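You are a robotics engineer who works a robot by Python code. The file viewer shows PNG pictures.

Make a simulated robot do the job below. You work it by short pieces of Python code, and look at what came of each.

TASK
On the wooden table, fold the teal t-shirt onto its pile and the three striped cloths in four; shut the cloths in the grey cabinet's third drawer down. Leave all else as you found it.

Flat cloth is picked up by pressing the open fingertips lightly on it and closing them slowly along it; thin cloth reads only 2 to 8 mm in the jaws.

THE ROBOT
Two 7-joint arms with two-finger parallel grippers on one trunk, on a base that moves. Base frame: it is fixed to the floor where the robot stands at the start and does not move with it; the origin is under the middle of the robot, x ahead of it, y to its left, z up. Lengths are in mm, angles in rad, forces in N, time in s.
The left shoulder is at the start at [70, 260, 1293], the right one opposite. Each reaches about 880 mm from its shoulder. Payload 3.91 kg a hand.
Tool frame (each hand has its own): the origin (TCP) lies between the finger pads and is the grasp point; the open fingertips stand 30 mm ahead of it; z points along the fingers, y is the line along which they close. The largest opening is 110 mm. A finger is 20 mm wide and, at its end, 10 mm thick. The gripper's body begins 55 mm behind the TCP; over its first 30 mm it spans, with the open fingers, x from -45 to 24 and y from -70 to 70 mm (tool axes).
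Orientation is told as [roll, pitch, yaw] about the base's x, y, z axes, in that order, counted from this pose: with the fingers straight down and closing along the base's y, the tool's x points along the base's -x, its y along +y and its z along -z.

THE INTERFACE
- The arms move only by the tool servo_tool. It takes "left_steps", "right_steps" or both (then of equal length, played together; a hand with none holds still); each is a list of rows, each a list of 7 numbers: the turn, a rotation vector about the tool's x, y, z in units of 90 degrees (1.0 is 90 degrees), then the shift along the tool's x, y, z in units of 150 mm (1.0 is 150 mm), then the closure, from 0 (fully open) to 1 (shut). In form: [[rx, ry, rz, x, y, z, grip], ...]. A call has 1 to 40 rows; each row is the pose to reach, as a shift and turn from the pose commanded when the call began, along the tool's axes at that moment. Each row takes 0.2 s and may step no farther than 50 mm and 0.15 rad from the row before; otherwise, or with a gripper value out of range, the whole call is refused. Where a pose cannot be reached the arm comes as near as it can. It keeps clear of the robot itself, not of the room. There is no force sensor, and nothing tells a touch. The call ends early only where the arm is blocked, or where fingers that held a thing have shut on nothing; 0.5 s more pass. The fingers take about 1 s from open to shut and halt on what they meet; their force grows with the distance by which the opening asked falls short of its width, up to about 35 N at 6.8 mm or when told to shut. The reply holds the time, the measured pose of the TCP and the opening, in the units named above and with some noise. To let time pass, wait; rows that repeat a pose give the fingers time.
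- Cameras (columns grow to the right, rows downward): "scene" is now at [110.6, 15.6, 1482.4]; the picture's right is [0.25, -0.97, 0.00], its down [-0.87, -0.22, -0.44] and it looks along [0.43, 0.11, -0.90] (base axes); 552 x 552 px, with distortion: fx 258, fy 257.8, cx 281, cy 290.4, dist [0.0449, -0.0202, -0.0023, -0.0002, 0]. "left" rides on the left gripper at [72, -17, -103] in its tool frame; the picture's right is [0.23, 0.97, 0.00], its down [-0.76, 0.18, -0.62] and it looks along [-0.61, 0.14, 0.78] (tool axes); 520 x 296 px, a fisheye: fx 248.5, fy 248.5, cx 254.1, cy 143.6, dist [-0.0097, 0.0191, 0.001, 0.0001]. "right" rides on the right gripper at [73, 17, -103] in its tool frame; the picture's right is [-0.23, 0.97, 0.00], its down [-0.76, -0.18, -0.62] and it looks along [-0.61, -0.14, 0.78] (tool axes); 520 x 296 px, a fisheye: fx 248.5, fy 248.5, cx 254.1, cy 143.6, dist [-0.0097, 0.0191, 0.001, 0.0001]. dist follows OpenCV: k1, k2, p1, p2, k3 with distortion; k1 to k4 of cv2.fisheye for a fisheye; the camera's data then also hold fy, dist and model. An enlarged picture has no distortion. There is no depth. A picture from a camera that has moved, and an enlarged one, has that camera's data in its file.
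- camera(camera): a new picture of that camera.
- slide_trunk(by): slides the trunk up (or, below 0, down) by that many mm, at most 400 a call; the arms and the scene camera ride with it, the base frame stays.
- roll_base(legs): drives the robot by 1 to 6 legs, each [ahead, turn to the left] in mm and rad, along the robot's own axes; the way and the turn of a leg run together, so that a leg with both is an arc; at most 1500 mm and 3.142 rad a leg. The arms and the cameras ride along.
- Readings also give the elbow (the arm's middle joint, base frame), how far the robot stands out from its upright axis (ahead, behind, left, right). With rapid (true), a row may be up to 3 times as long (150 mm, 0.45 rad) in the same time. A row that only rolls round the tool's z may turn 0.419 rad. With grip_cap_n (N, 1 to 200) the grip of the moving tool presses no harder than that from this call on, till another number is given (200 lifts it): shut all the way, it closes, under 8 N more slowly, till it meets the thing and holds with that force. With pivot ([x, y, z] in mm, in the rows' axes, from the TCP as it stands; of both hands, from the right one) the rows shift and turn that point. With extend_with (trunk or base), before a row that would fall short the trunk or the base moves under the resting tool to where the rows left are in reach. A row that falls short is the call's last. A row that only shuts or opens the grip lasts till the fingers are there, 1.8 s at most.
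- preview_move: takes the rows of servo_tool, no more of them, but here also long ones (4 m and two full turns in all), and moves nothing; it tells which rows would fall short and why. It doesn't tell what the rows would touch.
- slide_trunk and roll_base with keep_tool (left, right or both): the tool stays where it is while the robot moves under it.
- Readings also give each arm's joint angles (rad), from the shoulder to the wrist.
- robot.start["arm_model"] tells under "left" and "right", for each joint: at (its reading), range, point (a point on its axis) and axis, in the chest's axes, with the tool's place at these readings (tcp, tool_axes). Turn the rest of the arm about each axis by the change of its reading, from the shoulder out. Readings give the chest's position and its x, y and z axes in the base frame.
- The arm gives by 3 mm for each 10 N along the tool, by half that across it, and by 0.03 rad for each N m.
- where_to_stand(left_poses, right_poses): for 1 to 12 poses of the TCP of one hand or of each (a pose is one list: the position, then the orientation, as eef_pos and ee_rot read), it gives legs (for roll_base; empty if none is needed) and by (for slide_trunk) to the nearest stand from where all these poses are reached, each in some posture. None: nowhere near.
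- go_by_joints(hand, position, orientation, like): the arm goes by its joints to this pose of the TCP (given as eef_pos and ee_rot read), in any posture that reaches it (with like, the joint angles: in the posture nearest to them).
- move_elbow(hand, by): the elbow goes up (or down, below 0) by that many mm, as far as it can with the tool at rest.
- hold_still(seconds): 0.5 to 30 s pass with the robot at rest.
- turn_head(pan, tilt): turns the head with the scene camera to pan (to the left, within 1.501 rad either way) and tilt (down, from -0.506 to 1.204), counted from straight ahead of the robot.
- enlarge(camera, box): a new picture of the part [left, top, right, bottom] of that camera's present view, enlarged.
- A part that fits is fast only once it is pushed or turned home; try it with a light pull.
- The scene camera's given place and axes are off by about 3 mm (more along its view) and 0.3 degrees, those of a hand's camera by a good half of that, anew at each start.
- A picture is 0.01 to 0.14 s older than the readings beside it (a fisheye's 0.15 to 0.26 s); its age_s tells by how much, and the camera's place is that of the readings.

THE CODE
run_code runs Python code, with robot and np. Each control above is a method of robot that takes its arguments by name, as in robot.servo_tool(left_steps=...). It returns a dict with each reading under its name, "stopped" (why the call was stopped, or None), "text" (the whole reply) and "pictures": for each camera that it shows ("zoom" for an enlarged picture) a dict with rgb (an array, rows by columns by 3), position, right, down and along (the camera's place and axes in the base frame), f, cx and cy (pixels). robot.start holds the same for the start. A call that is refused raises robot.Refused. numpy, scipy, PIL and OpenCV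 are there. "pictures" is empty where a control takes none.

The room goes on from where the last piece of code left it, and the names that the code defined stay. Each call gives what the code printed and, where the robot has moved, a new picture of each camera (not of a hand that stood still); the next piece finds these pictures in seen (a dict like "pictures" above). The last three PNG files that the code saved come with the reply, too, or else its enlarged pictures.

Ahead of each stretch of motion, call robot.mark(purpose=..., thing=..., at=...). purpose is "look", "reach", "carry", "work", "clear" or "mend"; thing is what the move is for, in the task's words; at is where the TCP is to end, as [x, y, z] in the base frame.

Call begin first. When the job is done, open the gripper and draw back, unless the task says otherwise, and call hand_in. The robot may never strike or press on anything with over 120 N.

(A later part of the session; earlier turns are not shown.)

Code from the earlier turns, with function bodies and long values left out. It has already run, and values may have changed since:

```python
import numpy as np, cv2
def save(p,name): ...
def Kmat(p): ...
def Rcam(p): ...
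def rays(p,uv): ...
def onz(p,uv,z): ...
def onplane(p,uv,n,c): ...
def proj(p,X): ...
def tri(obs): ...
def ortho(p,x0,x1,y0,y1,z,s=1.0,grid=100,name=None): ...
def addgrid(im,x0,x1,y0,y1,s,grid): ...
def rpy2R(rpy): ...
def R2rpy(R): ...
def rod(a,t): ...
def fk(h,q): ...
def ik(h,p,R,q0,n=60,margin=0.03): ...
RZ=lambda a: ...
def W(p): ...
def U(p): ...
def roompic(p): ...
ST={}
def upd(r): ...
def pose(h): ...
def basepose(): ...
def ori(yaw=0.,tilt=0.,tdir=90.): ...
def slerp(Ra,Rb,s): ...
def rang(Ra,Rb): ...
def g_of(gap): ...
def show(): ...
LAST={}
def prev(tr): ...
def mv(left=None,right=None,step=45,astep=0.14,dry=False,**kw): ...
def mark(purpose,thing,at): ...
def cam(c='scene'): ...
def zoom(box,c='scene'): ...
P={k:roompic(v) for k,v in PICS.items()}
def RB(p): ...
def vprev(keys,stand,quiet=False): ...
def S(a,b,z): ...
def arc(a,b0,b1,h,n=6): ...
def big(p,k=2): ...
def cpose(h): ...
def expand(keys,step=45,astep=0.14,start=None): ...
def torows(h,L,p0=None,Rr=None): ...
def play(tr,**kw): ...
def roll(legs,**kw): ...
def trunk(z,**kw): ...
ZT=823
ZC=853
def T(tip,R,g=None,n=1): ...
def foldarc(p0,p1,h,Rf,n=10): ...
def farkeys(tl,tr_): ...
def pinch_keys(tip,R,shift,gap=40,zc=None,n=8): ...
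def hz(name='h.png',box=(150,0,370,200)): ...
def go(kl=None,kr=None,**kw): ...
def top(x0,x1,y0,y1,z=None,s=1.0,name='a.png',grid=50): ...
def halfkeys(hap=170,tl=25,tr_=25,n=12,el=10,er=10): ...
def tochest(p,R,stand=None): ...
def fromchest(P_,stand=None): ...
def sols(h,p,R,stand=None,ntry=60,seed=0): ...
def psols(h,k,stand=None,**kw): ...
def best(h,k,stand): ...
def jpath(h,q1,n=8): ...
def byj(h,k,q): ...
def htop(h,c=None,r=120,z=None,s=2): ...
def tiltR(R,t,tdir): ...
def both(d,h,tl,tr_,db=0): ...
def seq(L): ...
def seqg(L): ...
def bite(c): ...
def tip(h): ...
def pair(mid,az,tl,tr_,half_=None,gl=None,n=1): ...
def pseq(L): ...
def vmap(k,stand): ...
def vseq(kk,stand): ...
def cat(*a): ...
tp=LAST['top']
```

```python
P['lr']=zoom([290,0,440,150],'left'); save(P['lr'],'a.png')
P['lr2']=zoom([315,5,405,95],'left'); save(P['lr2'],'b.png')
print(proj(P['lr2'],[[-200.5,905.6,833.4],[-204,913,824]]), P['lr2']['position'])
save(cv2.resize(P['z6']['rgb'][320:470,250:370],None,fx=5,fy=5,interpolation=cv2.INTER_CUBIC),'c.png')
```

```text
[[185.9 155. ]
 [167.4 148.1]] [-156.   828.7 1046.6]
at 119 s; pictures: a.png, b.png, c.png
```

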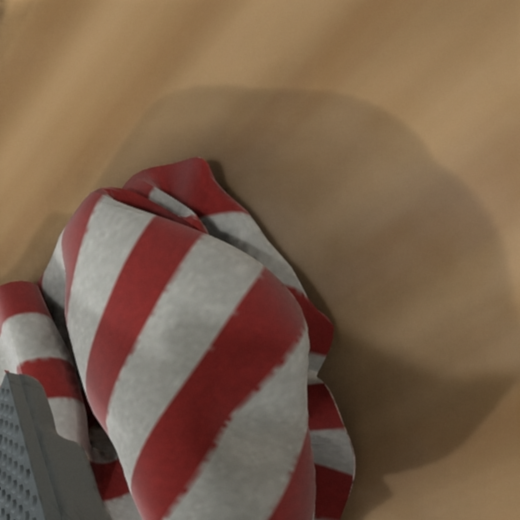

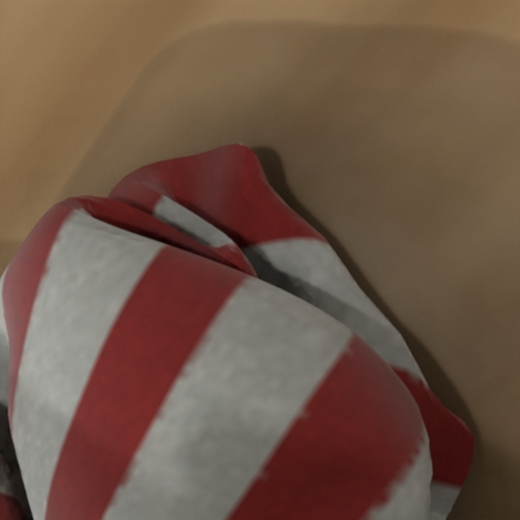

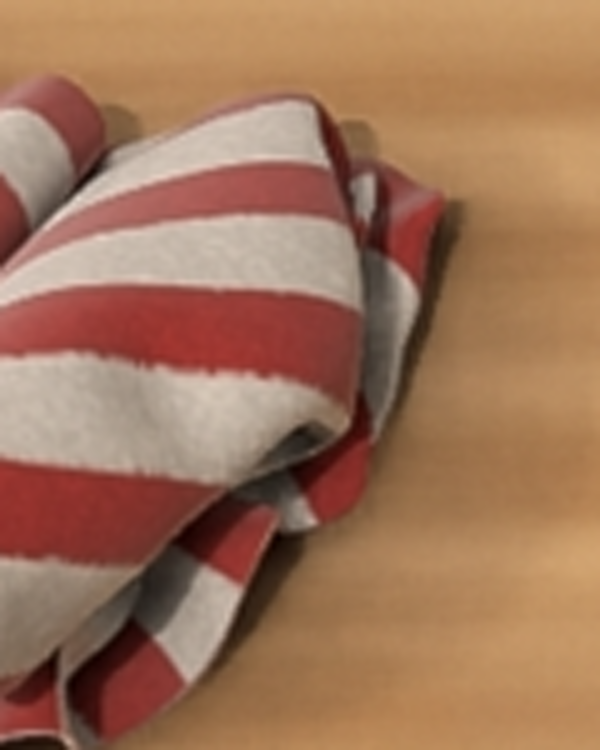

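```python
RA=ori(-100)
kL=T([-372,805,ZT+100],tiltR(RA,14,100))
qL,e,a=ik('left',*tochest(kL[0],kL[1]),[-0.21,0.01,-0.05,2.12,0.19,-1.74,-2.26]); print(np.round(qL,2).tolist(),e,a)
jpath('left',qL)
```

```text
[-0.22, -0.01, -0.02, 2.2, 0.2, -1.74, -2.3] 0.021068137464642846 9.019139167593572e-05
   tip [-254.2  878.9  940.6] elbow [-285.8  502.6 1040.3]
   tip [-258.7  894.   943.6] elbow [-279.8  501.9 1040.1]
   tip [-267.2  902.7  945.5] elbow [-274.1  500.7 1040. ]
   tip [-279.2  904.7  945.8] elbow [-268.6  499.  1040. ]
   tip [-294.4  899.6  944.1] elbow [-263.2  496.8 1040.2]
   tip [-312.   887.2  940.4] elbow [-258.   494.1 1040.5]
   tip [-331.3  867.3  935.2] elbow [-252.8  490.9 1040.9]
   tip [-351.6  839.8  929.1] elbow [-247.5  487.2 1041.5]
   tip [-372.  805.  923.] elbow [-242.1  483.  1042.2]
at 119 s; pictures: none, as the robot has not moved
```

```python
mark('reach','red striped cloth',[-372,802,ZC])
byj('left',kL,qL)
go([T([-375,802,ZT+35],RA,g_of(27),3)],None); show()
save(htop('left',z=ZT,r=90,s=3),'a.png'); save(zoom([150,0,370,200],'left'),'b.png')
```

```text
["left joints allow a turn about the tool's z of: [1.047, -1.571]"]
t=123.7 base [   1.6  561.9 1418.5] hd 112.1
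 left [-375.2  802.   888.1] z-axis [0.0, 0.0, -1.0] close [0.18, 0.98, 0.0] gap 26.9 elbow [-270.6  512.  1039. ] q [-0.12, 0.03, -0.06, 1.92, 0.14, -1.79, -2.2]
 right [ 29.8 972.7 960.8] z-axis [-0.27, 0.65, -0.71] close [0.27, -0.66, -0.71] gap 39.9 elbow [ 244.3 1059.  1242. ] q [1.09, 0.48, -2.24, 2.2, -0.48, -1.65, 1.07]
at 124 s; pictures: scene, left, a.png, b.png
```

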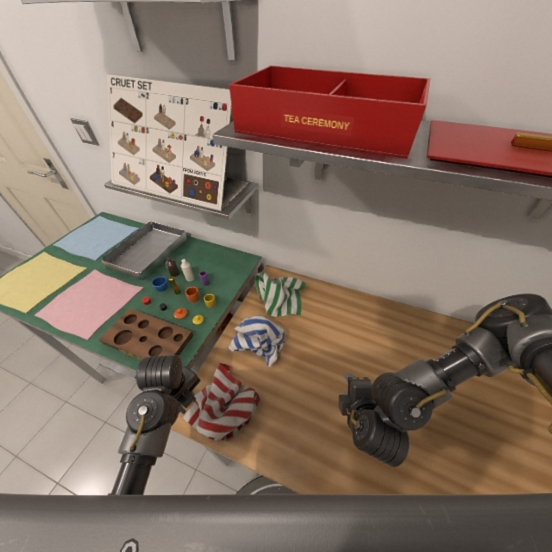

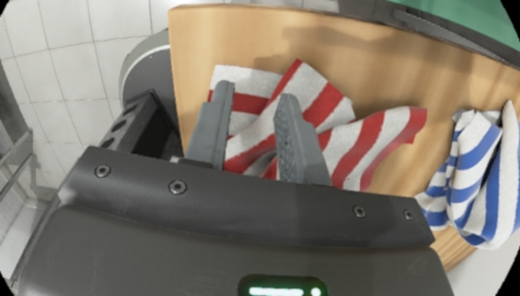

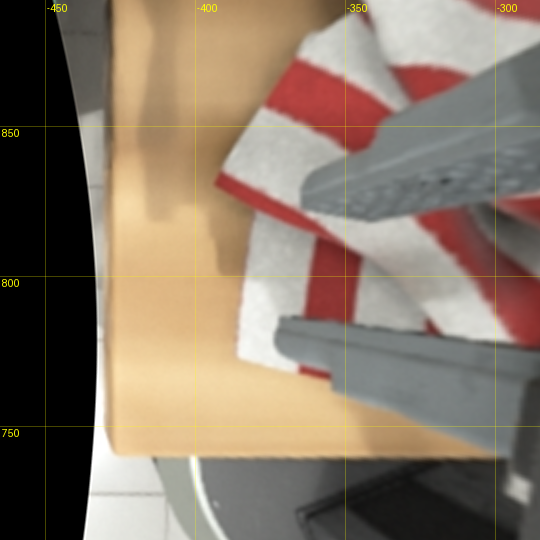

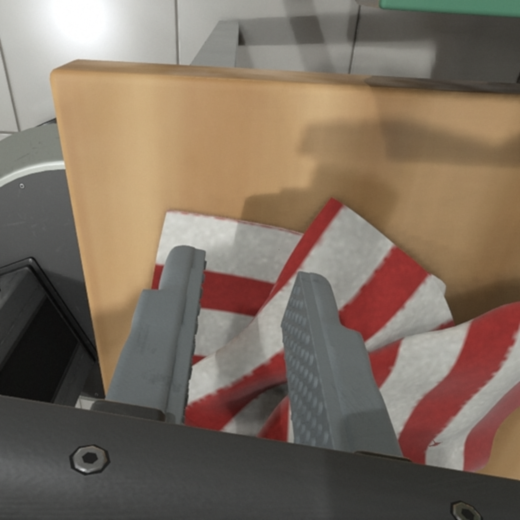

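```python
def az2(a): return np.array([np.cos(np.radians(a)),np.sin(np.radians(a))])
mark('work','red striped cloth',[-371,802,ZC])
go(pinch_keys([-374,790],RA,12*az2(80),gap=27,zc=ZT-3,n=6),None); show()
save(zoom([150,0,370,200],'left'),'b.png')
```

```text
["left joints allow a turn about the tool's z of: [1.571, -5.934]"]
t=126.0 base [   2.1  561.2 1418.5] hd 112.1
 left [-371.5  801.8  851.6] z-axis [0.01, 0.0, -1.0] close [0.18, 0.98, 0.0] gap 0.0 elbow [-263.6  511.6 1039. ] q [-0.13, 0.02, -0.06, 1.8, 0.13, -1.68, -2.21]
 right [ 30.  972.3 961. ] z-axis [-0.27, 0.65, -0.71] close [0.27, -0.66, -0.71] gap 39.9 elbow [ 244.3 1059.  1242. ] q [1.09, 0.48, -2.24, 2.2, -0.48, -1.65, 1.07]
at 126 s; pictures: scene, left, b.png
```

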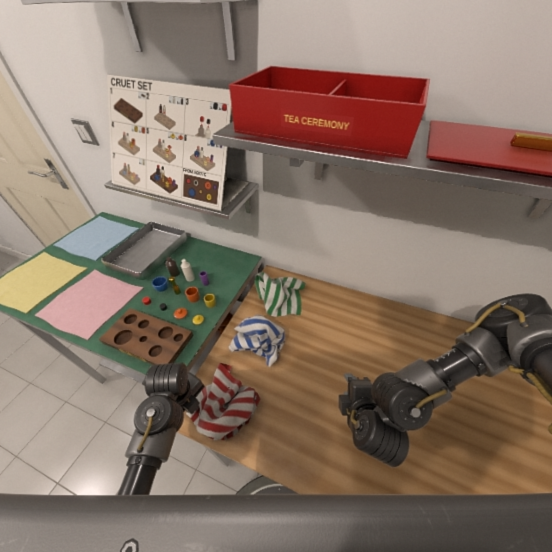

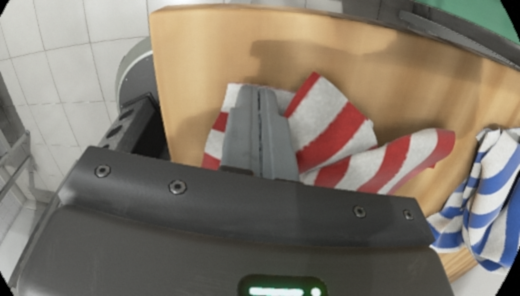

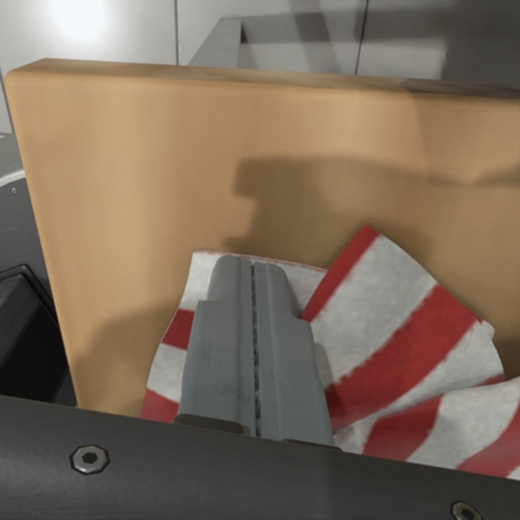

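```python
old=LAST['left']; new=cam('left'); zz=zoom([150,0,370,200],'left')
print('corner now',onz(zz,[(193,252)],ZT-1))
print('table corner',tri([(zz,(5,76)),(old,(168,12))]))
print('fold tip',tri([(zz,(367,227)),(old,(298,59))]))
save(zoom([215,55,305,145],'left'),'a.png'); save(zoom([150,365,242,457]),'c.png')
```

```text
corner now [[-383.6  785.1  822. ]]
table corner (array([-424.2,  736.7,  810.8]), [0.4, 0.4])
fold tip (array([-400.9,  828.1,  843.4]), [1.3, 1.3])
at 126 s; pictures: a.png, c.png
```

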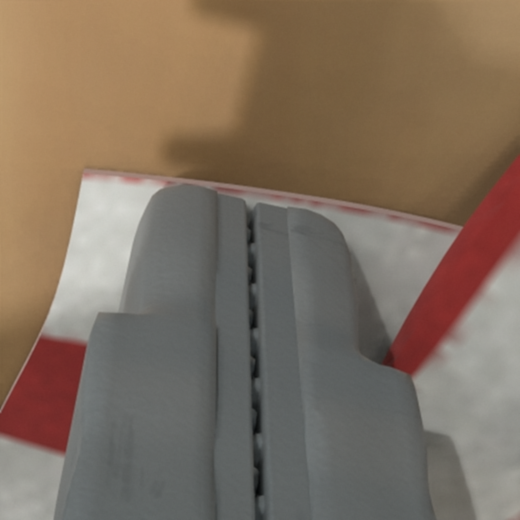

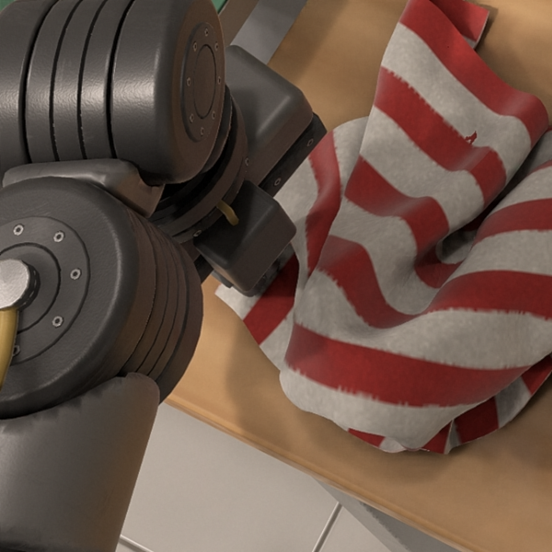

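```python
mark('mend','red striped cloth',[-380,775,ZC])
p=tip('left')
go([T(p+[0,0,-1.5],RA),T(p+[-9,-28,-1.5],RA,None,4)],None); show()
go([T(p+[-7,-14,9],RA,g_of(44),3)],None)
save(htop('left',z=ZT-1,r=90,s=3),'a.png'); save(zoom([150,0,370,200],'left'),'b.png')
```

```text
off left [0.5 1.6 3. ] 0.01
["left joints allow a turn about the tool's z of: [1.396, -5.934]"]
t=127.4 base [   2.7  561.5 1418.5] hd 112.1
 left [-380.4  775.4  851.5] z-axis [0.01, 0.01, -1.0] close [0.18, 0.98, 0.01] gap 0.0 elbow [-252.   492.1 1041. ] q [-0.18, 0.0, 0.02, 1.86, 0.12, -1.67, -2.27]
 right [ 30.4 972.5 960.9] z-axis [-0.27, 0.65, -0.71] close [0.27, -0.66, -0.71] gap 39.9 elbow [ 244.3 1059.  1242. ] q [1.09, 0.48, -2.24, 2.2, -0.48, -1.65, 1.07]
["left joints allow a turn about the tool's z of: [1.222, -5.934]"]
at 129 s; pictures: scene, left, a.png, b.png
```

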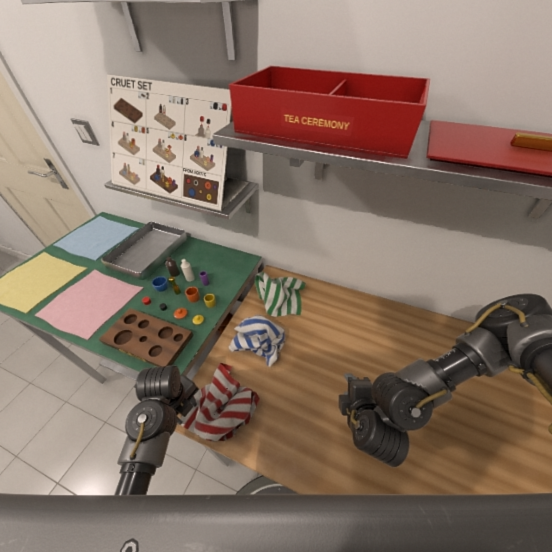

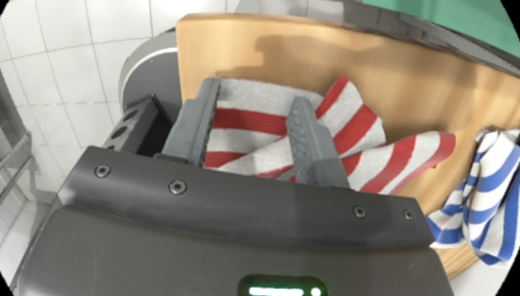

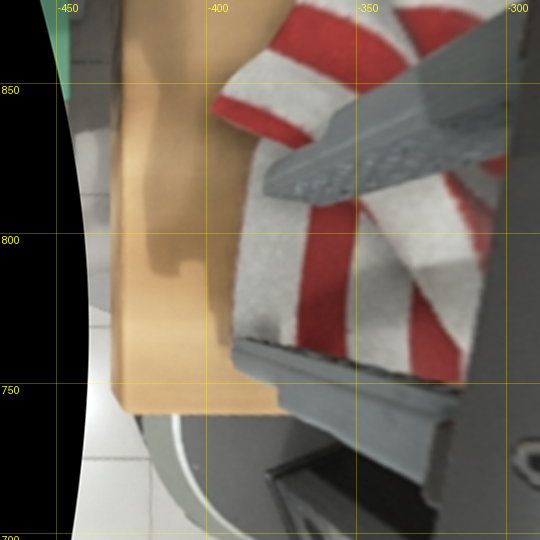

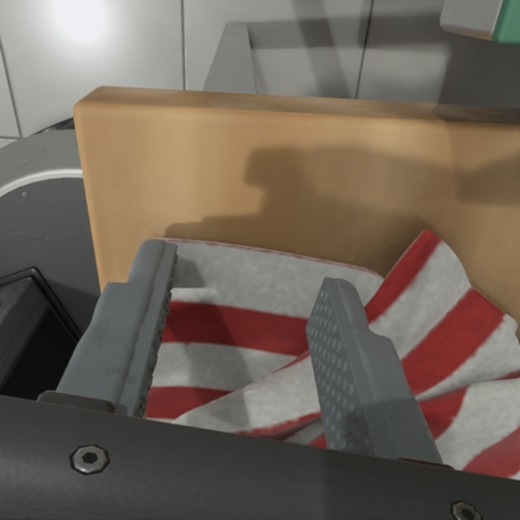

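```python
mark('mend','red striped cloth',[-373,810,ZC])
ZP=818.5
p=np.array([-376.5,790.5]); q=p+20*az2(80)
go([T(np.r_[p,ZP],RA,g_of(44),2),T(np.r_[q,ZP],RA,1.0,10),T(np.r_[q,ZP],RA,1.0,2)],None); show()
save(zoom([150,0,370,200],'left'),'b.png')
```

```text
off left [0.3 0.2 3. ] 0.003
["left joints allow a turn about the tool's z of: [1.745, -5.934]"]
t=131.4 base [   2.2  560.9 1418.5] hd 112.1
 left [-372.7  810.4  851.5] z-axis [0.0, 0.0, -1.0] close [0.18, 0.98, 0.0] gap 2.8 elbow [-266.4  518.3 1039. ] q [-0.1, 0.02, -0.06, 1.78, 0.11, -1.68, -2.18]
 right [ 30.1 972.2 961.1] z-axis [-0.27, 0.65, -0.71] close [0.27, -0.66, -0.71] gap 39.9 elbow [ 244.3 1059.  1242. ] q [1.09, 0.48, -2.24, 2.2, -0.48, -1.65, 1.07]
at 131 s; pictures: scene, left, b.png
```

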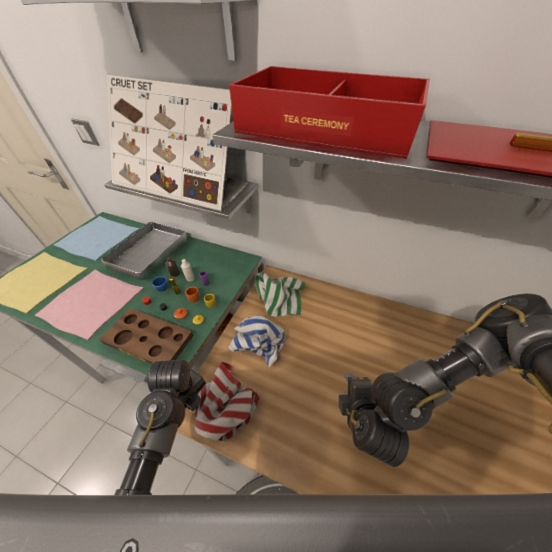

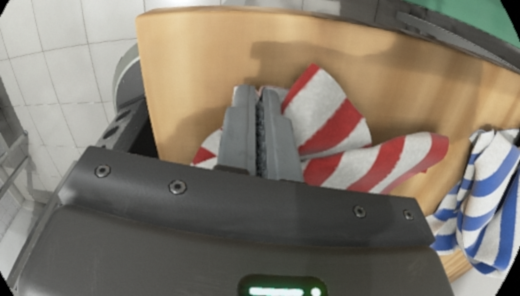

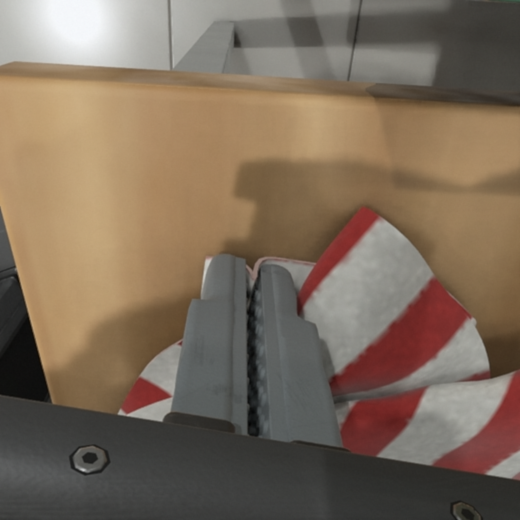

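```python
def RLo(az,t): return tiltR(ori(az-180),t,az)   # left hand, camera outside
def RRo(az,t): return tiltR(ori(az),t,az)       # right hand, camera outside
kl=[T([-368,816,ZT+40],RLo(80,5)),T([-325,850,ZT+170],RLo(80,38)),T([-225,940,ZT+340],RLo(80,62)),T([-136,1034,ZT+470],RLo(80,72))]
kr=[None,None,None,None]
mark('carry','red striped cloth',[-136,1034,ZT+480])
mv(kl,None,dry=True)
kR=T(RB([420,-400,1000]),tiltR(ori(22),35,112))
SR=psols('right',kR)
```

```text
15 rows: left hand would fall short: row 6, 9, 10, 11, 12, 13, 14, 15 (row 6: joint 5, 7 at its end (1 is at the shoulder); short by 16.0 mm and 0.087 rad; another posture of the arm reaches the last pose; with extend_with the robot looks for a place from which the rows are in reach)
   right [0.21, -0.37, 0.83, 2.26, 0.4, -1.73, -1.29] elbow chest [ 165.5 -144.3 -348.6] room [  73.5  768.5 1069.9]
   right [1.12, -0.37, 2.28, 2.25, -1.1, -1.75, -1.14] elbow chest [ 385.4 -145.  -176.9] room [  -8.7  972.5 1241.6]
   right [0.21, -0.37, 0.83, 2.26, 0.41, -1.73, -1.29] elbow chest [ 164.7 -145.  -349.1] room [  74.5  768.  1069.4]
   right [1.12, -0.37, 2.29, 2.25, -1.11, -1.75, -1.14] elbow chest [ 386.1 -145.8 -176.2] room [  -8.2  973.5 1242.3]
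   right [0.19, -0.35, 0.8, 2.26, 0.45, -1.73, -1.29] elbow chest [ 159.6 -150.2 -352.1] room [  81.2  765.3 1066.4]
   right [1.17, -0.32, 2.37, 2.25, -1.21, -1.75, -1.13] elbow chest [ 397.4 -160.6 -164.3] room [   1.3  989.4 1254.2]
   right [0.14, -0.3, 0.69, 2.26, 0.58, -1.74, -1.31] elbow chest [ 143.7 -168.7 -360.9] room [ 104.4  757.5 1057.6]
   right [0.04, -0.15, 0.47, 2.25, 0.87, -1.74, -1.33] elbow chest [ 113.8 -218.  -374.7] room [ 161.3  748.4 1043.8]
   right [-0.01, 0.01, 0.27, 2.25, 1.15, -1.75, -1.36] elbow chest [  94.5 -273.3 -378.6] room [ 219.8  751.4 1039.9]
   right [-0.04, 0.17, 0.09, 2.25, 1.42, -1.76, -1.38] elbow chest [  86.3 -328.1 -373.1] room [ 273.6  764.4 1045.4]
   right [1.56, 0.21, 2.47, 2.25, 1.44, -0.92, 2.03] elbow chest [ 435.4 -358.7  -28.8] room [ 170.5 1099.4 1389.7]
   right [-0.12, 0.7, 0.19, 2.25, -1.44, -0.92, 1.76] elbow chest [  67.3 -509.6 -286.2] room [ 448.9  815.2 1132.3]
   right [-0.1, 1.05, -0.2, 2.25, -0.95, -0.9, 1.8] elbow chest [  79.7 -584.8 -196.6] room [ 514.   855.  1221.9]
   right [-0.03, 1.15, -0.39, 2.25, -0.8, -0.89, 1.81] elbow chest [  93.6 -600.8 -166. ] room [ 523.6  873.9 1252.5]
   right [1.58, 1.23, -2.53, 2.26, -0.05, -0.88, 1.89] elbow chest [ 213.9 -610.7  -24.2] room [ 487.3  989.  1394.3]
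   right [0.12, 1.24, -0.64, 2.26, -0.66, -0.89, 1.83] elbow chest [ 110.8 -612.4 -135.6] room [ 527.8  894.2 1282.9]
   right [0.58, 1.33, -1.25, 2.26, -0.44, -0.88, 1.85] elbow chest [ 142.1 -621.2  -92.7] room [ 524.2  926.5 1325.8]
at 131 s; pictures: scene
```

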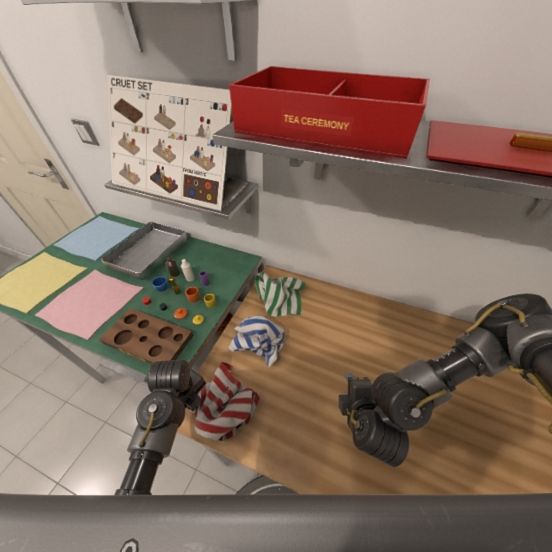

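```python
def shoulder(h,stand=None): return fromchest(np.array([70.,260. if h=='left' else -260.,0]),stand)
def planeaz(h,p,stand=None):
    d=np.asarray(p)[:2]-shoulder(h,stand)[:2]; return np.degrees(np.arctan2(d[1],d[0]))
def N(h,p,tilt,caz=None,g=None,n=1,daz=0,stand=None):
    """lean in the arm's plane; caz = azimuth the camera points to with the hand upright (default: outside)"""
    az=planeaz(h,p,stand)+daz
    if caz is None: caz=az+(90 if h=='left' else -90)
    return T(p,tiltR(ori(caz+90),tilt,az),g,n)
for fin in ([-136,1034,ZT+470],[-140,1080,ZT+470]):
    kl=[N('left',[-368,816,ZT+40],5,172),N('left',[-330,865,ZT+170],38,178),N('left',[-235,965,ZT+340],65),N('left',fin,78)]
    mv(kl,None,dry=True)
```

```text
15 rows: left hand would fall short: row 13 (row 13: the arm would meet the robot's body; short by 17.0 mm and 0.035 rad; another posture of the arm reaches the last pose; with extend_with the robot looks for a place from which the rows are in reach)
16 rows: left hand would fall short: row 13, 16 (row 13: the arm would meet the robot's body; short by 17.0 mm and 0.017 rad; another posture of the arm reaches the last pose; with extend_with the robot looks for a place from which the rows are in reach)
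at 131 s; pictures: scene
```

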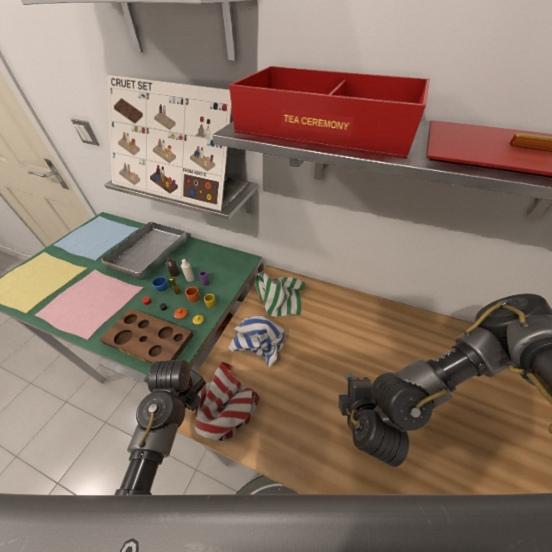

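```python
kl=[N('left',[-368,816,ZT+40],5,172),N('left',[-335,865,ZT+170],38,178),N('left',[-300,925,ZT+340],65),N('left',[-280,975,ZT+480],82)]
go(kl,None,step=40)
roll([[0,np.radians(-27)]]); show()
```

```text
Traceback (most recent call last):
  File "code76", line 3, in <module>
    go(kl,None,step=40)
    ~~^^^^^^^^^^^^^^^^^
  File "code31", line 15, in go
    raise RuntimeError('NOT MOVED (%d rows): '%n+t[:900])
RuntimeError: NOT MOVED (16 rows): left hand would fall short: row 10, 11, 12, 13, 14, 15, 16 (row 10: joint 4 at its end (1 is at the shoulder); short by 7.0 mm and 0.017 rad; the last pose is in reach with the trunk moved by -300.0 mm; with extend_with the robot looks for a place from which the rows are in reach)
at 131 s; pictures: scene
```

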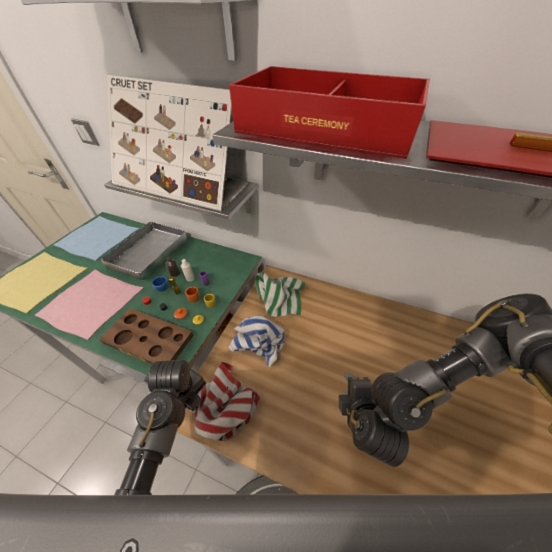

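```python
kl=[N('left',[-368,816,ZT+40],5,172),N('left',[-335,865,ZT+170],38,178),N('left',[-295,930,ZT+290],56)]
go(kl,None,step=40)
roll([[0,np.radians(-27)]]); show()
for fin in (RB([580,120,ZT+480]),RB([560,80,ZT+480])):
    print(fin); mv([N('left',fin,80)],None,dry=True)
```

```text
["left joints allow a turn about the tool's z of: [4.014, 0.0]"]
t=136.5 base [   2.5  561.6 1418.4] hd 85.1
 left [-104.9 1002.  1130.9] z-axis [0.33, 0.76, -0.56] close [0.22, 0.51, 0.83] gap 2.8 elbow [-213.1  621.1 1042. ] q [-0.16, -0.08, -0.3, 2.5, 0.24, -1.39, -1.93]
 right [214.4 915.2 960.5] z-axis [0.06, 0.7, -0.71] close [-0.06, -0.7, -0.71] gap 39.9 elbow [ 444.   894.5 1242. ] q [1.09, 0.48, -2.25, 2.2, -0.48, -1.65, 1.07]
[ -67.6 1149.8 1303. ]
5 rows: every row is in reach
[ -29.5 1126.4 1303. ]
5 rows: every row is in reach
at 137 s; pictures: scene, right, left
```

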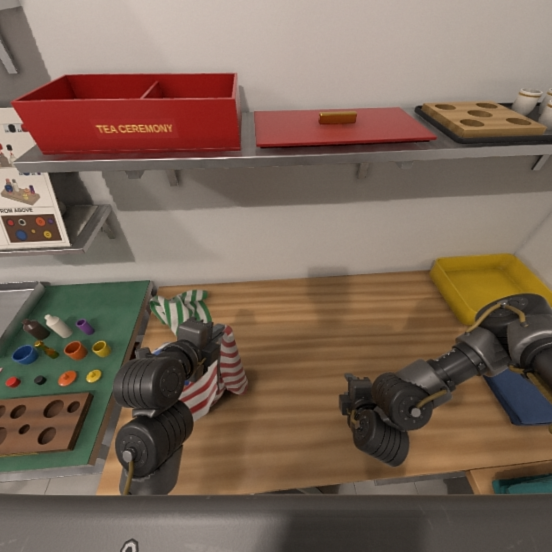

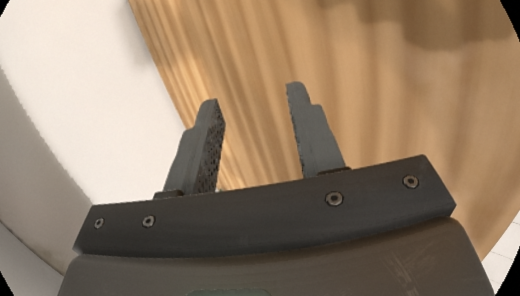

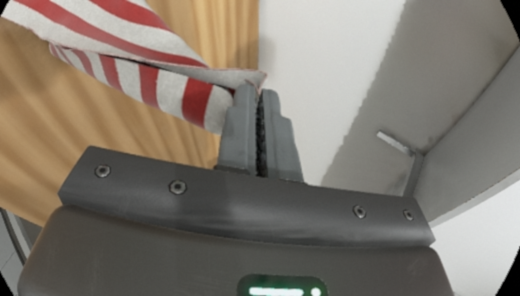

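```python
go([N('left',RB([545,60,ZT+465]),78)],None,step=35); show()
P['h1']=zoom([190,210,370,390]); save(P['h1'],'a.png')
```

```text
["left joints allow a turn about the tool's z of: [4.363, 0.0]"]
t=139.9 base [   1.8  561.4 1419.1] hd 85.1
 left [ -25.3 1083.2 1294.2] z-axis [0.45, 0.87, -0.21] close [0.1, 0.18, 0.98] gap 2.8 elbow [-178.7  774.4 1067. ] q [0.27, -0.14, -0.38, 2.41, 0.03, -1.34, -1.62]
 right [213.9 915.1 960.7] z-axis [0.06, 0.7, -0.71] close [-0.06, -0.7, -0.71] gap 39.9 elbow [ 443.2  895.7 1243. ] q [1.1, 0.47, -2.25, 2.2, -0.49, -1.65, 1.08]
at 140 s; pictures: scene, left, a.png
```

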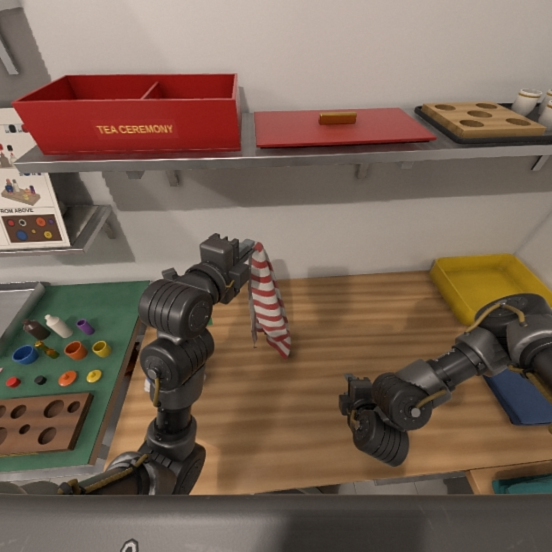

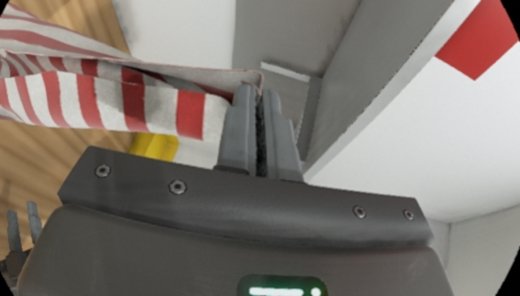

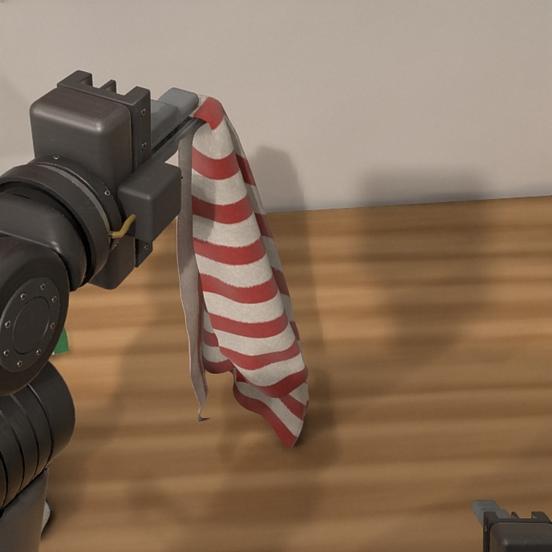

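```python
tA=tip('left'); print(tA)
kR=N('right',[110,950,ZT+190],72,caz=planeaz('right',[110,950])+180+8,daz=8)
SR=psols('right',kR)
```

```text
[ -10.8 1109.8 1288. ]
   right [-0.37, -0.37, 0.41, 2.16, -1.19, -0.5, 0.02] elbow chest [ -32.8 -134.4 -343.1] room [ 132.9  517.3 1076. ]
   right [-0.41, -0.27, 0.27, 2.16, -1.04, -0.49, 0.04] elbow chest [ -48.2 -168.  -348.8] room [ 165.1  499.  1070.3]
   right [-0.43, -0.16, 0.14, 2.17, -0.88, -0.47, 0.06] elbow chest [ -58.3 -205.3 -353. ] room [ 201.3  485.7 1066.1]
   right [-0.41, 0.17, -0.23, 2.18, -0.42, -0.44, 0.13] elbow chest [ -52.8 -316.6 -354.8] room [ 312.8  481.7 1064.3]
   right [-0.36, 0.33, -0.43, 2.18, -0.18, -0.43, 0.16] elbow chest [ -29.6 -370.6 -349.3] room [ 368.5  500.2 1069.8]
   right [-0.22, 0.52, -0.74, 2.18, 0.13, -0.43, 0.21] elbow chest [  19.2 -429.8 -335.8] room [ 431.7  543.9 1083.3]
   right [0.8, 0.54, -2.39, 2.15, 1.42, -0.53, 0.38] elbow chest [ 295.7 -435.4 -249.9] room [ 460.8  818.9 1169.2]
   right [-0.08, 0.62, -0.99, 2.18, 0.35, -0.44, 0.24] elbow chest [  61.3 -458.7 -323.5] room [ 464.   583.3 1095.6]
   right [0.6, 0.66, -2.04, 2.16, 1.12, -0.5, 0.35] elbow chest [ 237.4 -469.7 -268.6] room [ 490.1  757.9 1150.5]
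   right [0.37, 0.71, -1.68, 2.17, 0.86, -0.47, 0.32] elbow chest [ 178.5 -483.2 -287.3] room [ 498.5  698.  1131.8]
at 140 s; pictures: none, as the robot has not moved
```

```python
kR=T([90,975,ZT+190],tiltR(ori(128-90),72,128))
qR,e,a=ik('right',*tochest(kR[0],kR[1]),[-0.22,0.4,-0.64,2.1,0.1,-0.43,0.1]); print(np.round(qR,2).tolist(),e,a)
q0=np.array(ST['right_joint angles'])
zs=[fromchest(fk('right',q0+(qR-q0)*s)[0]) for s in np.linspace(0,1,9)]; print(np.array(zs))
if min(z[2] for z in zs)>ZT+100 and e<1:
    mark('reach','red striped cloth',[-10,1100,ZT+140])
    byj('right',kR,qR); show()
    P['h1']=zoom([225,265,335,375]); save(P['h1'],'a.png'); P['hr']=cam('right')
```

```text
[-0.13, 0.48, -0.68, 2.11, -0.07, -0.44, 0.3] 0.1093190350361261 0.00018446230915708848
[[ 214.1  915.2  960.8]
 [ 150.2  886.5  944.5]
 [  91.7  866.8  944.4]
 [  44.4  859.7  956.7]
 [  13.5  866.3  975.7]
 [   3.3  884.5  995.6]
 [  15.9  909.5 1011.3]
 [  51.4  934.5 1020.2]
 [ 107.6  952.4 1022.3]]
t=143.9 base [   1.8  561.9 1418.7] hd 85.1
 left [ -25.1 1084.  1294.3] z-axis [0.45, 0.87, -0.21] close [0.1, 0.18, 0.98] gap 2.8 elbow [-176.7  774.  1067. ] q [0.27, -0.14, -0.37, 2.4, 0.0, -1.34, -1.61]
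 right [ 107.1  952.5 1021.9] z-axis [-0.59, 0.75, -0.31] close [-0.79, -0.62, 0.0] gap 39.9 elbow [ 419.2  573.5 1073. ] q [-0.14, 0.47, -0.67, 2.12, -0.08, -0.44, 0.3]
at 144 s; pictures: scene, right, a.png
```

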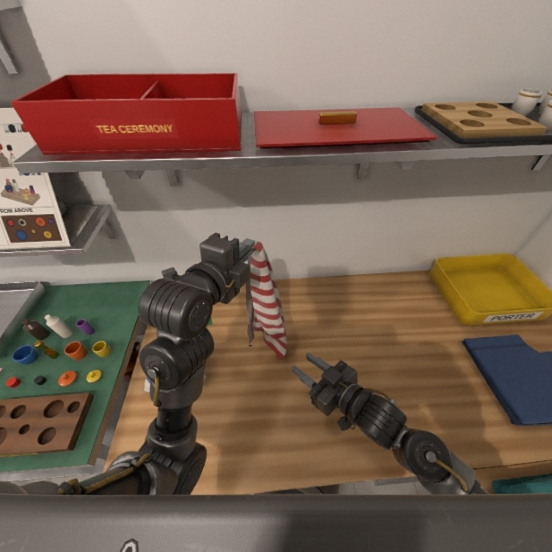

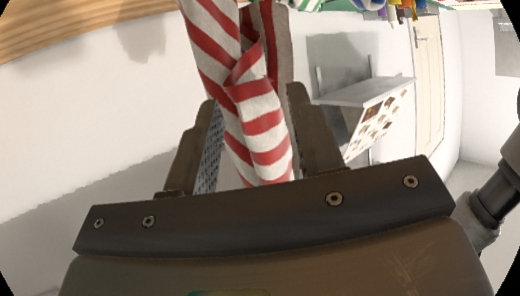

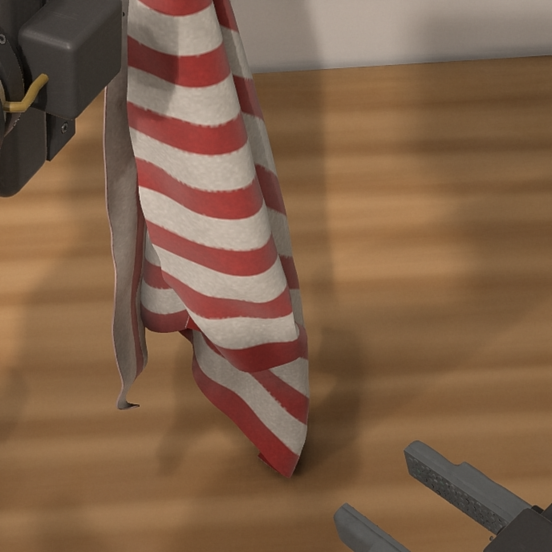

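```python
P['hr']=zoom([150,0,340,190],'right'); save(P['hr']['rgb'][::-1,::-1].copy(),'a.png')
print(P['hr']['position'],P['hr']['rgb'].shape)
print('bottom',onz(P['h1'],[(290,476)],ZT))
for uv in [(120,408),(188,322),(245,373),(305,345)]:
    print(uv,[onz(P['h1'],[uv],z)[0] for z in (920,960,1000)])
P['hl']=zoom([0,0,270,200],'left'); save(np.rot90(P['hl']['rgb']).copy(),'b.png')
```

```text
[167.4 848.2 985.4] (520, 520, 3)
bottom [[  53.  1084.3  823. ]]
(120, 408) [array([ -51.2, 1090.1,  920. ]), array([ -47.6, 1067.5,  960. ]), array([ -44. , 1044.8, 1000. ])]
(188, 322) [array([  -7.5, 1148.3,  920. ]), array([  -6.3, 1122.4,  960. ]), array([  -5.2, 1096.4, 1000. ])]
(245, 373) [array([  26.4, 1107.9,  920. ]), array([  25.7, 1084.2,  960. ]), array([  24.9, 1060.6, 1000. ])]
(305, 345) [array([  65.7, 1124.8,  920. ]), array([  62.7, 1100.2,  960. ]), array([  59.7, 1075.6, 1000. ])]
at 144 s; pictures: a.png, b.png
```

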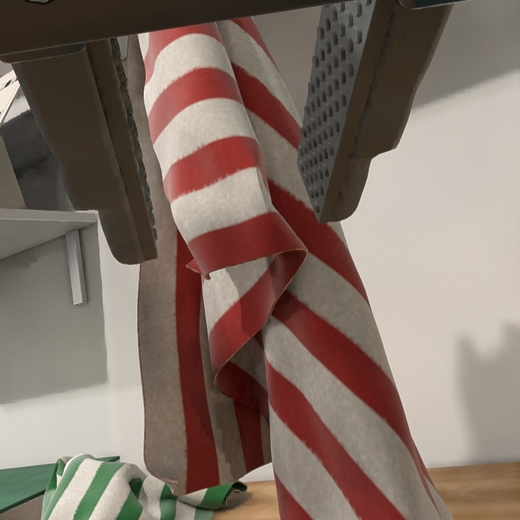

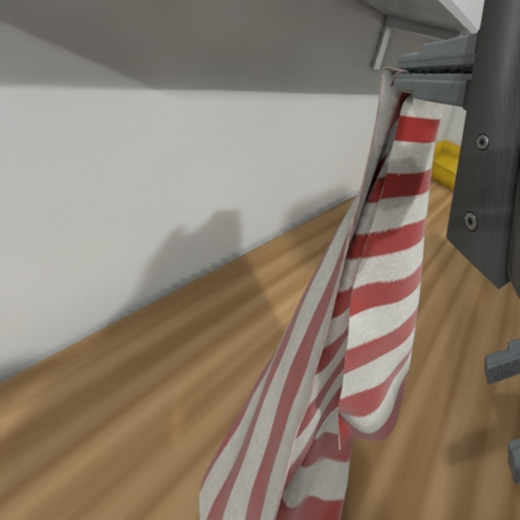

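```python
f=lambda x,y:(519-x,519-y)
print('red corner',tri([(P['h1'],(187,327)),(P['hr'],f(187,266))]))
print('red edge mid',tri([(P['h1'],(232,372)),(P['hr'],f(207,275))]))
print('pleat right',tri([(P['h1'],(307,350)),(P['hr'],f(305,252))]))
print('white corner',tri([(P['h1'],(120,408)),(P['hr'],f(152,476))]))
print('white tip',tri([(P['h1'],(139,405)),(P['hr'],f(175,490))]))
print('inner fold',tri([(P['h1'],(146,325)),(P['hr'],f(215,382))]))
```

```text
red corner (array([  -6.2, 1081.4, 1017. ]), [1.1, 1.1])
red edge mid (array([  18.5, 1058.3, 1007.1]), [1.0, 1.0])
pleat right (array([  61.4, 1069.5, 1005.9]), [1.5, 1.5])
white corner (array([ -51.8, 1084.6,  926.6]), [2.0, 2.0])
white tip (array([ -41.5, 1089. ,  919.3]), [3.0, 3.0])
inner fold (array([ -32.7, 1122.3,  958.7]), [1.3, 1.3])
at 144 s; pictures: none, as the robot has not moved
```

```python
def Rside(az,pitch): return tiltR(ori(az-90),90-pitch,az)   # fingers toward az, camera below, closing level
G=np.array([-46,1106,946.])
for az in (85,95,105):
    Rg=Rside(az,20)
    print(az); mv(None,[T([10,990,985],Rside((az+128)/2,19),g_of(55)),T(G-65*Rg[:,2]+[-6,0,0],Rg),T(G,Rg)],dry=True)
```

```text
85
8 rows: right hand would fall short: row 6, 7, 8 (row 6: the arm would meet the robot's body; short by 32.0 mm and 0.122 rad; another posture of the arm reaches the last pose; with extend_with the robot looks for a place from which the rows are in reach)
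95
8 rows: every row is in reach
105
6 rows: every row is in reach
at 144 s; pictures: scene
```

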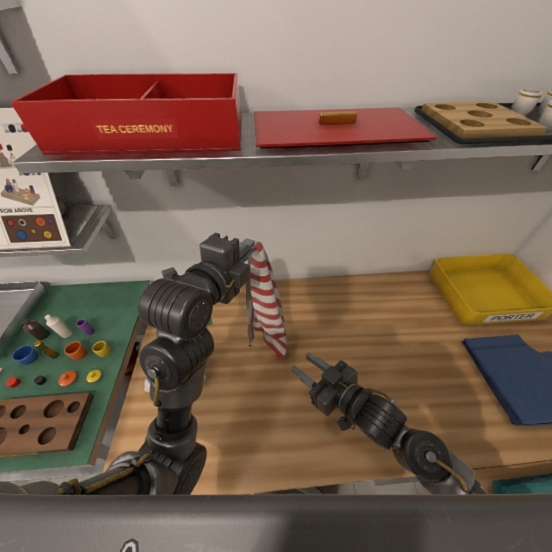

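```python
Rg=Rside(95,20)
mark('reach','red striped cloth',G)
go(None,[T([10,990,985],Rside(112,19),g_of(55)),T(G-55*Rg[:,2]+[-5,0,0],Rg)]); show()
P['h2']=zoom([215,275,315,375]); P['hr2']=zoom([150,0,350,200],'right')
save(np.hstack([P['h2']['rgb'][:520],P['hr2']['rgb'][::-1,::-1]]),'a.png')
```

```text
["right joints allow a turn about the tool's z of: [0.0, -3.316]"]
t=146.7 base [   2.9  561.7 1418.8] hd 85.1
 left [ -24.1 1083.8 1294.5] z-axis [0.45, 0.87, -0.21] close [0.1, 0.18, 0.98] gap 2.8 elbow [-176.7  774.  1067. ] q [0.27, -0.14, -0.37, 2.4, 0.0, -1.34, -1.61]
 right [ -43.1 1026.2  976.2] z-axis [-0.08, 0.94, -0.34] close [-1.0, -0.09, 0.0] gap 54.9 elbow [ 201.6  697.5 1055. ] q [0.2, -0.11, -1.35, 1.43, 1.15, -0.51, 0.07]
at 147 s; pictures: scene, right, a.png
```

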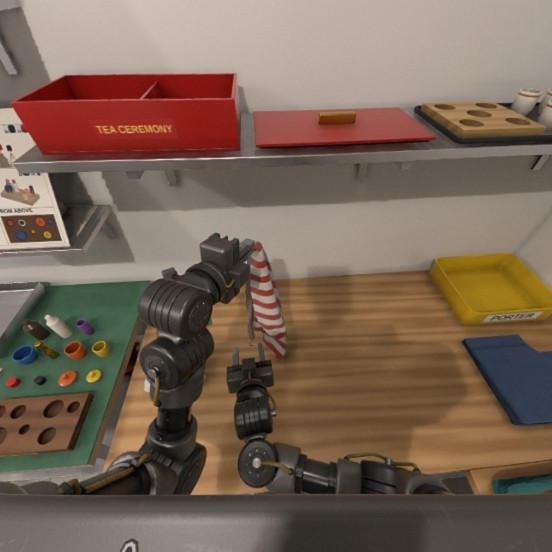

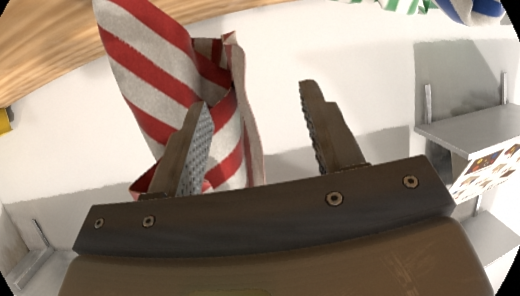

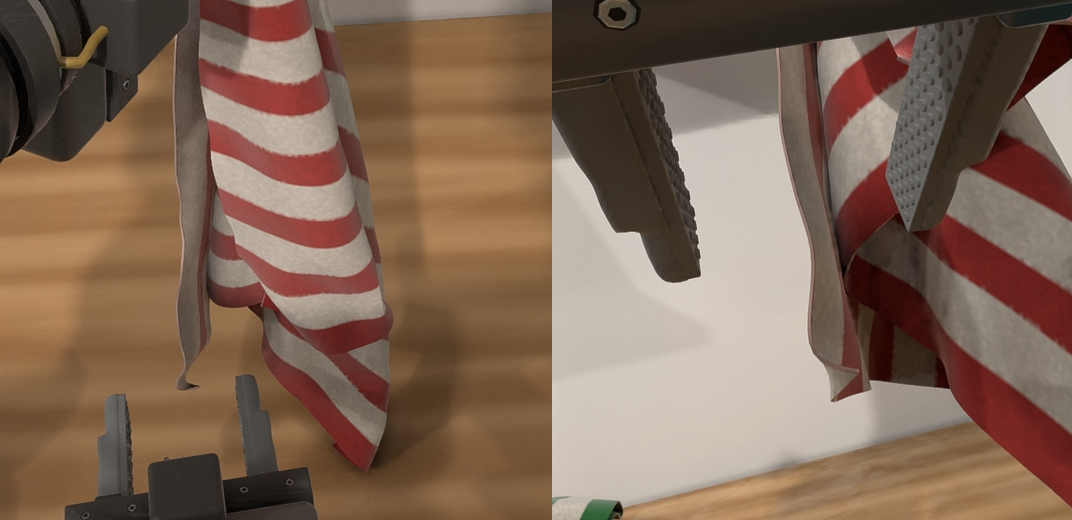

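```python
c1,e1=tri([(P['h2'],(178,388)),(P['hr2'],f(281,401))]); c2,e2=tri([(P['h2'],(199,386)),(P['hr2'],f(318,391))]); c3,e3=tri([(P['h2'],(180,298)),(P['hr2'],f(262,290))])
print(c1,e1,c2,e2,c3,e3)
print(tri([(P['hr2'],f(281,401)),(P['hr'],f(175,492))]),tri([(P['hr2'],f(260,352)),(P['hr'],f(146,468))]))
```

```text
[ -50.9 1096.6  914.8] [4.6, 4.6] [ -38.8 1096.1  915.3] [5.0, 5.0] [ -47.2 1132.4  951.1] [3.6, 3.6]
(array([ -46.6, 1090.3,  915.8]), [0.7, 0.7]) (array([ -49.7, 1076.3,  931.4]), [0.1, 0.1])
at 147 s; pictures: none, as the robot has not moved
```

```python
G=np.array([-47,1104,931.])
mark('work','red striped cloth',G)
go(None,[T(G,Rg,g_of(50),3),T(G,Rg,1.0,5),T(G,Rg,1.0,2)]); show()
P['h2']=zoom([215,275,315,375]); P['hr2']=zoom([150,0,350,200],'right')
save(np.hstack([P['h2']['rgb'][:520],P['hr2']['rgb'][::-1,::-1]]),'a.png')
```

```text
["right joints allow a turn about the tool's z of: [0.0, -6.109]"]
t=155.2 base [   1.6  561.9 1418.1] hd 85.1
 left [ -25.2 1083.9 1294.3] z-axis [0.45, 0.87, -0.21] close [0.1, 0.18, 0.98] gap 2.8 elbow [-175.6  774.8 1066. ] q [0.27, -0.14, -0.37, 2.41, 0.0, -1.35, -1.61]
 right [ -44.6 1076.1  941.5] z-axis [-0.08, 0.94, -0.34] close [-1.0, -0.09, 0.0] gap 2.1 elbow [ 204.6  761.1 1076. ] q [0.4, -0.12, -1.52, 1.15, 1.08, -0.62, 0.45]
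at 155 s; pictures: scene, right, a.png
```

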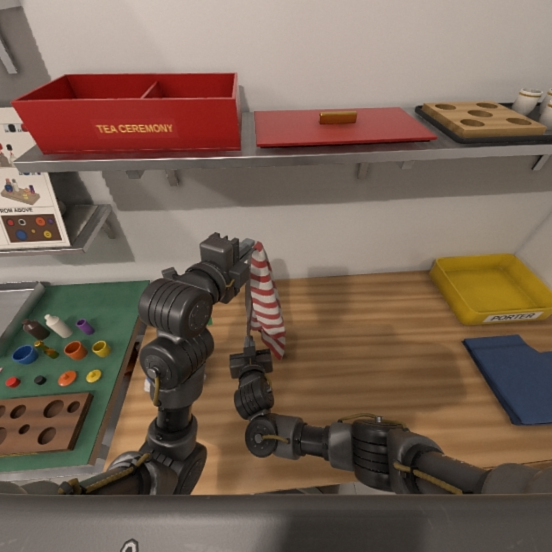

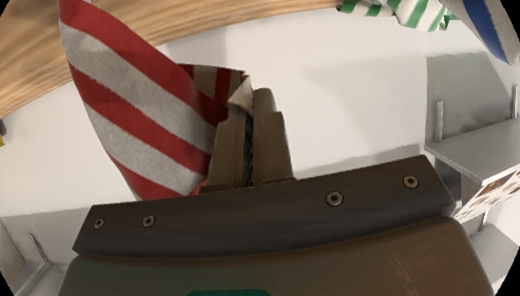

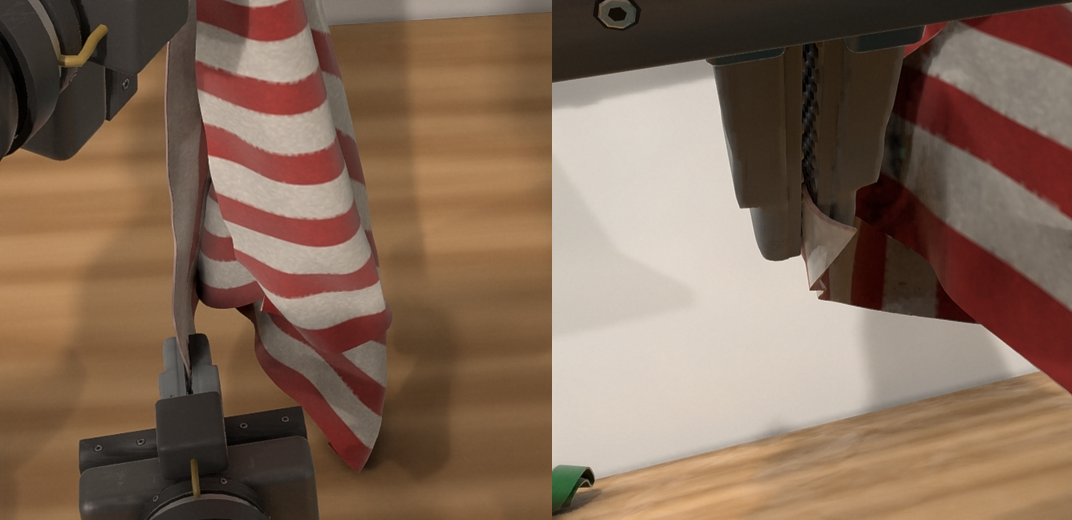

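```python
CC=np.array([85,1045.]); AA=az2(40); BB=az2(130)
def held(b,h,half=174):
    m=CC+b*BB; return np.r_[m-half*AA,ZT+h],np.r_[m+half*AA,ZT+h]
l3,r3=held(165,325)
kl=[N('left',[-40,1105,1262],76),N('left',[-110,1080,1195],68),N('left',l3,60)]
kr=[T([-5,1030,985],rod(Rside(108,22)[:,2],np.radians(-20))@Rside(108,22)),T([110,1110,1080],rod(Rside(112,24)[:,2],np.radians(-60))@Rside(112,24)),N('right',r3,65,daz=10)]
for k in kr: print(np.round(k[1].T,2).tolist())
ll=[];rr=[]
for b,h,t in ((120,270,55),(0,150,45),(-135,18,25)):
    a_,b_=held(b,h); ll.append(N('left',a_,t)); rr.append(N('right',b_,t+5,daz=10))
mv(kl,kr,dry=True); mv(kl+ll,kr+rr,dry=True)
```

```text
[[0.43, -0.23, -0.87], [-0.85, -0.41, -0.32], [-0.29, 0.88, -0.37]]
[[0.88, 0.14, -0.46], [-0.33, -0.51, -0.79], [-0.34, 0.85, -0.41]]
[[0.92, 0.39, 0.0], [0.16, -0.39, -0.91], [-0.35, 0.83, -0.42]]
15 rows: left hand would fall short: row 15 (row 15: joint 4 at its end (1 is at the shoulder); short by 7.0 mm and 0.017 rad; the last pose is in reach with the trunk moved by -350.0 mm; with extend_with the robot looks for a place from which the rows are in reach)
25 rows: left hand would fall short: row 15 (row 15: joint 4 at its end (1 is at the shoulder); short by 7.0 mm and 0.017 rad; the last pose is in reach with the trunk moved by -550.0 mm; with extend_with the robot looks for a place from which the rows are in reach)
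at 155 s; pictures: scene
```

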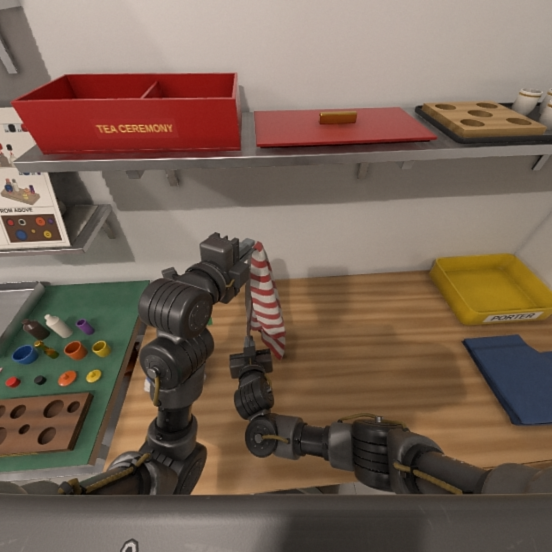

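```python
l3,r3=held(180,322)
kl=[N('left',[-40,1105,1262],76),N('left',[-110,1085,1195],72),N('left',l3,68)]
kr[2]=N('right',r3,65,daz=10)
mark('work','red striped cloth',r3)
go(kl,kr,step=38); show()
P['h2']=zoom([150,220,370,440]); save(P['h2'],'a.png')
```

```text
["left joints allow a turn about the tool's z of: [1.571, -5.236]", "right joints allow a turn about the tool's z of: [4.538, -3.665]"]
t=159.3 base [   2.   561.9 1418.8] hd 85.1
 left [-170.  1043.6 1156.4] z-axis [0.19, 0.91, -0.38] close [0.07, 0.37, 0.93] gap 2.8 elbow [-270.1  632.  1040. ] q [-0.14, 0.06, -0.16, 2.47, 0.05, -1.13, -1.57]
 right [ 113.6 1269.5 1158.5] z-axis [-0.36, 0.83, -0.42] close [0.17, -0.39, -0.91] gap 2.1 elbow [ 426.3  940.7 1325. ] q [1.31, 0.43, -1.68, 1.53, -0.15, -0.63, 0.03]
at 159 s; pictures: scene, right, left, a.png
```

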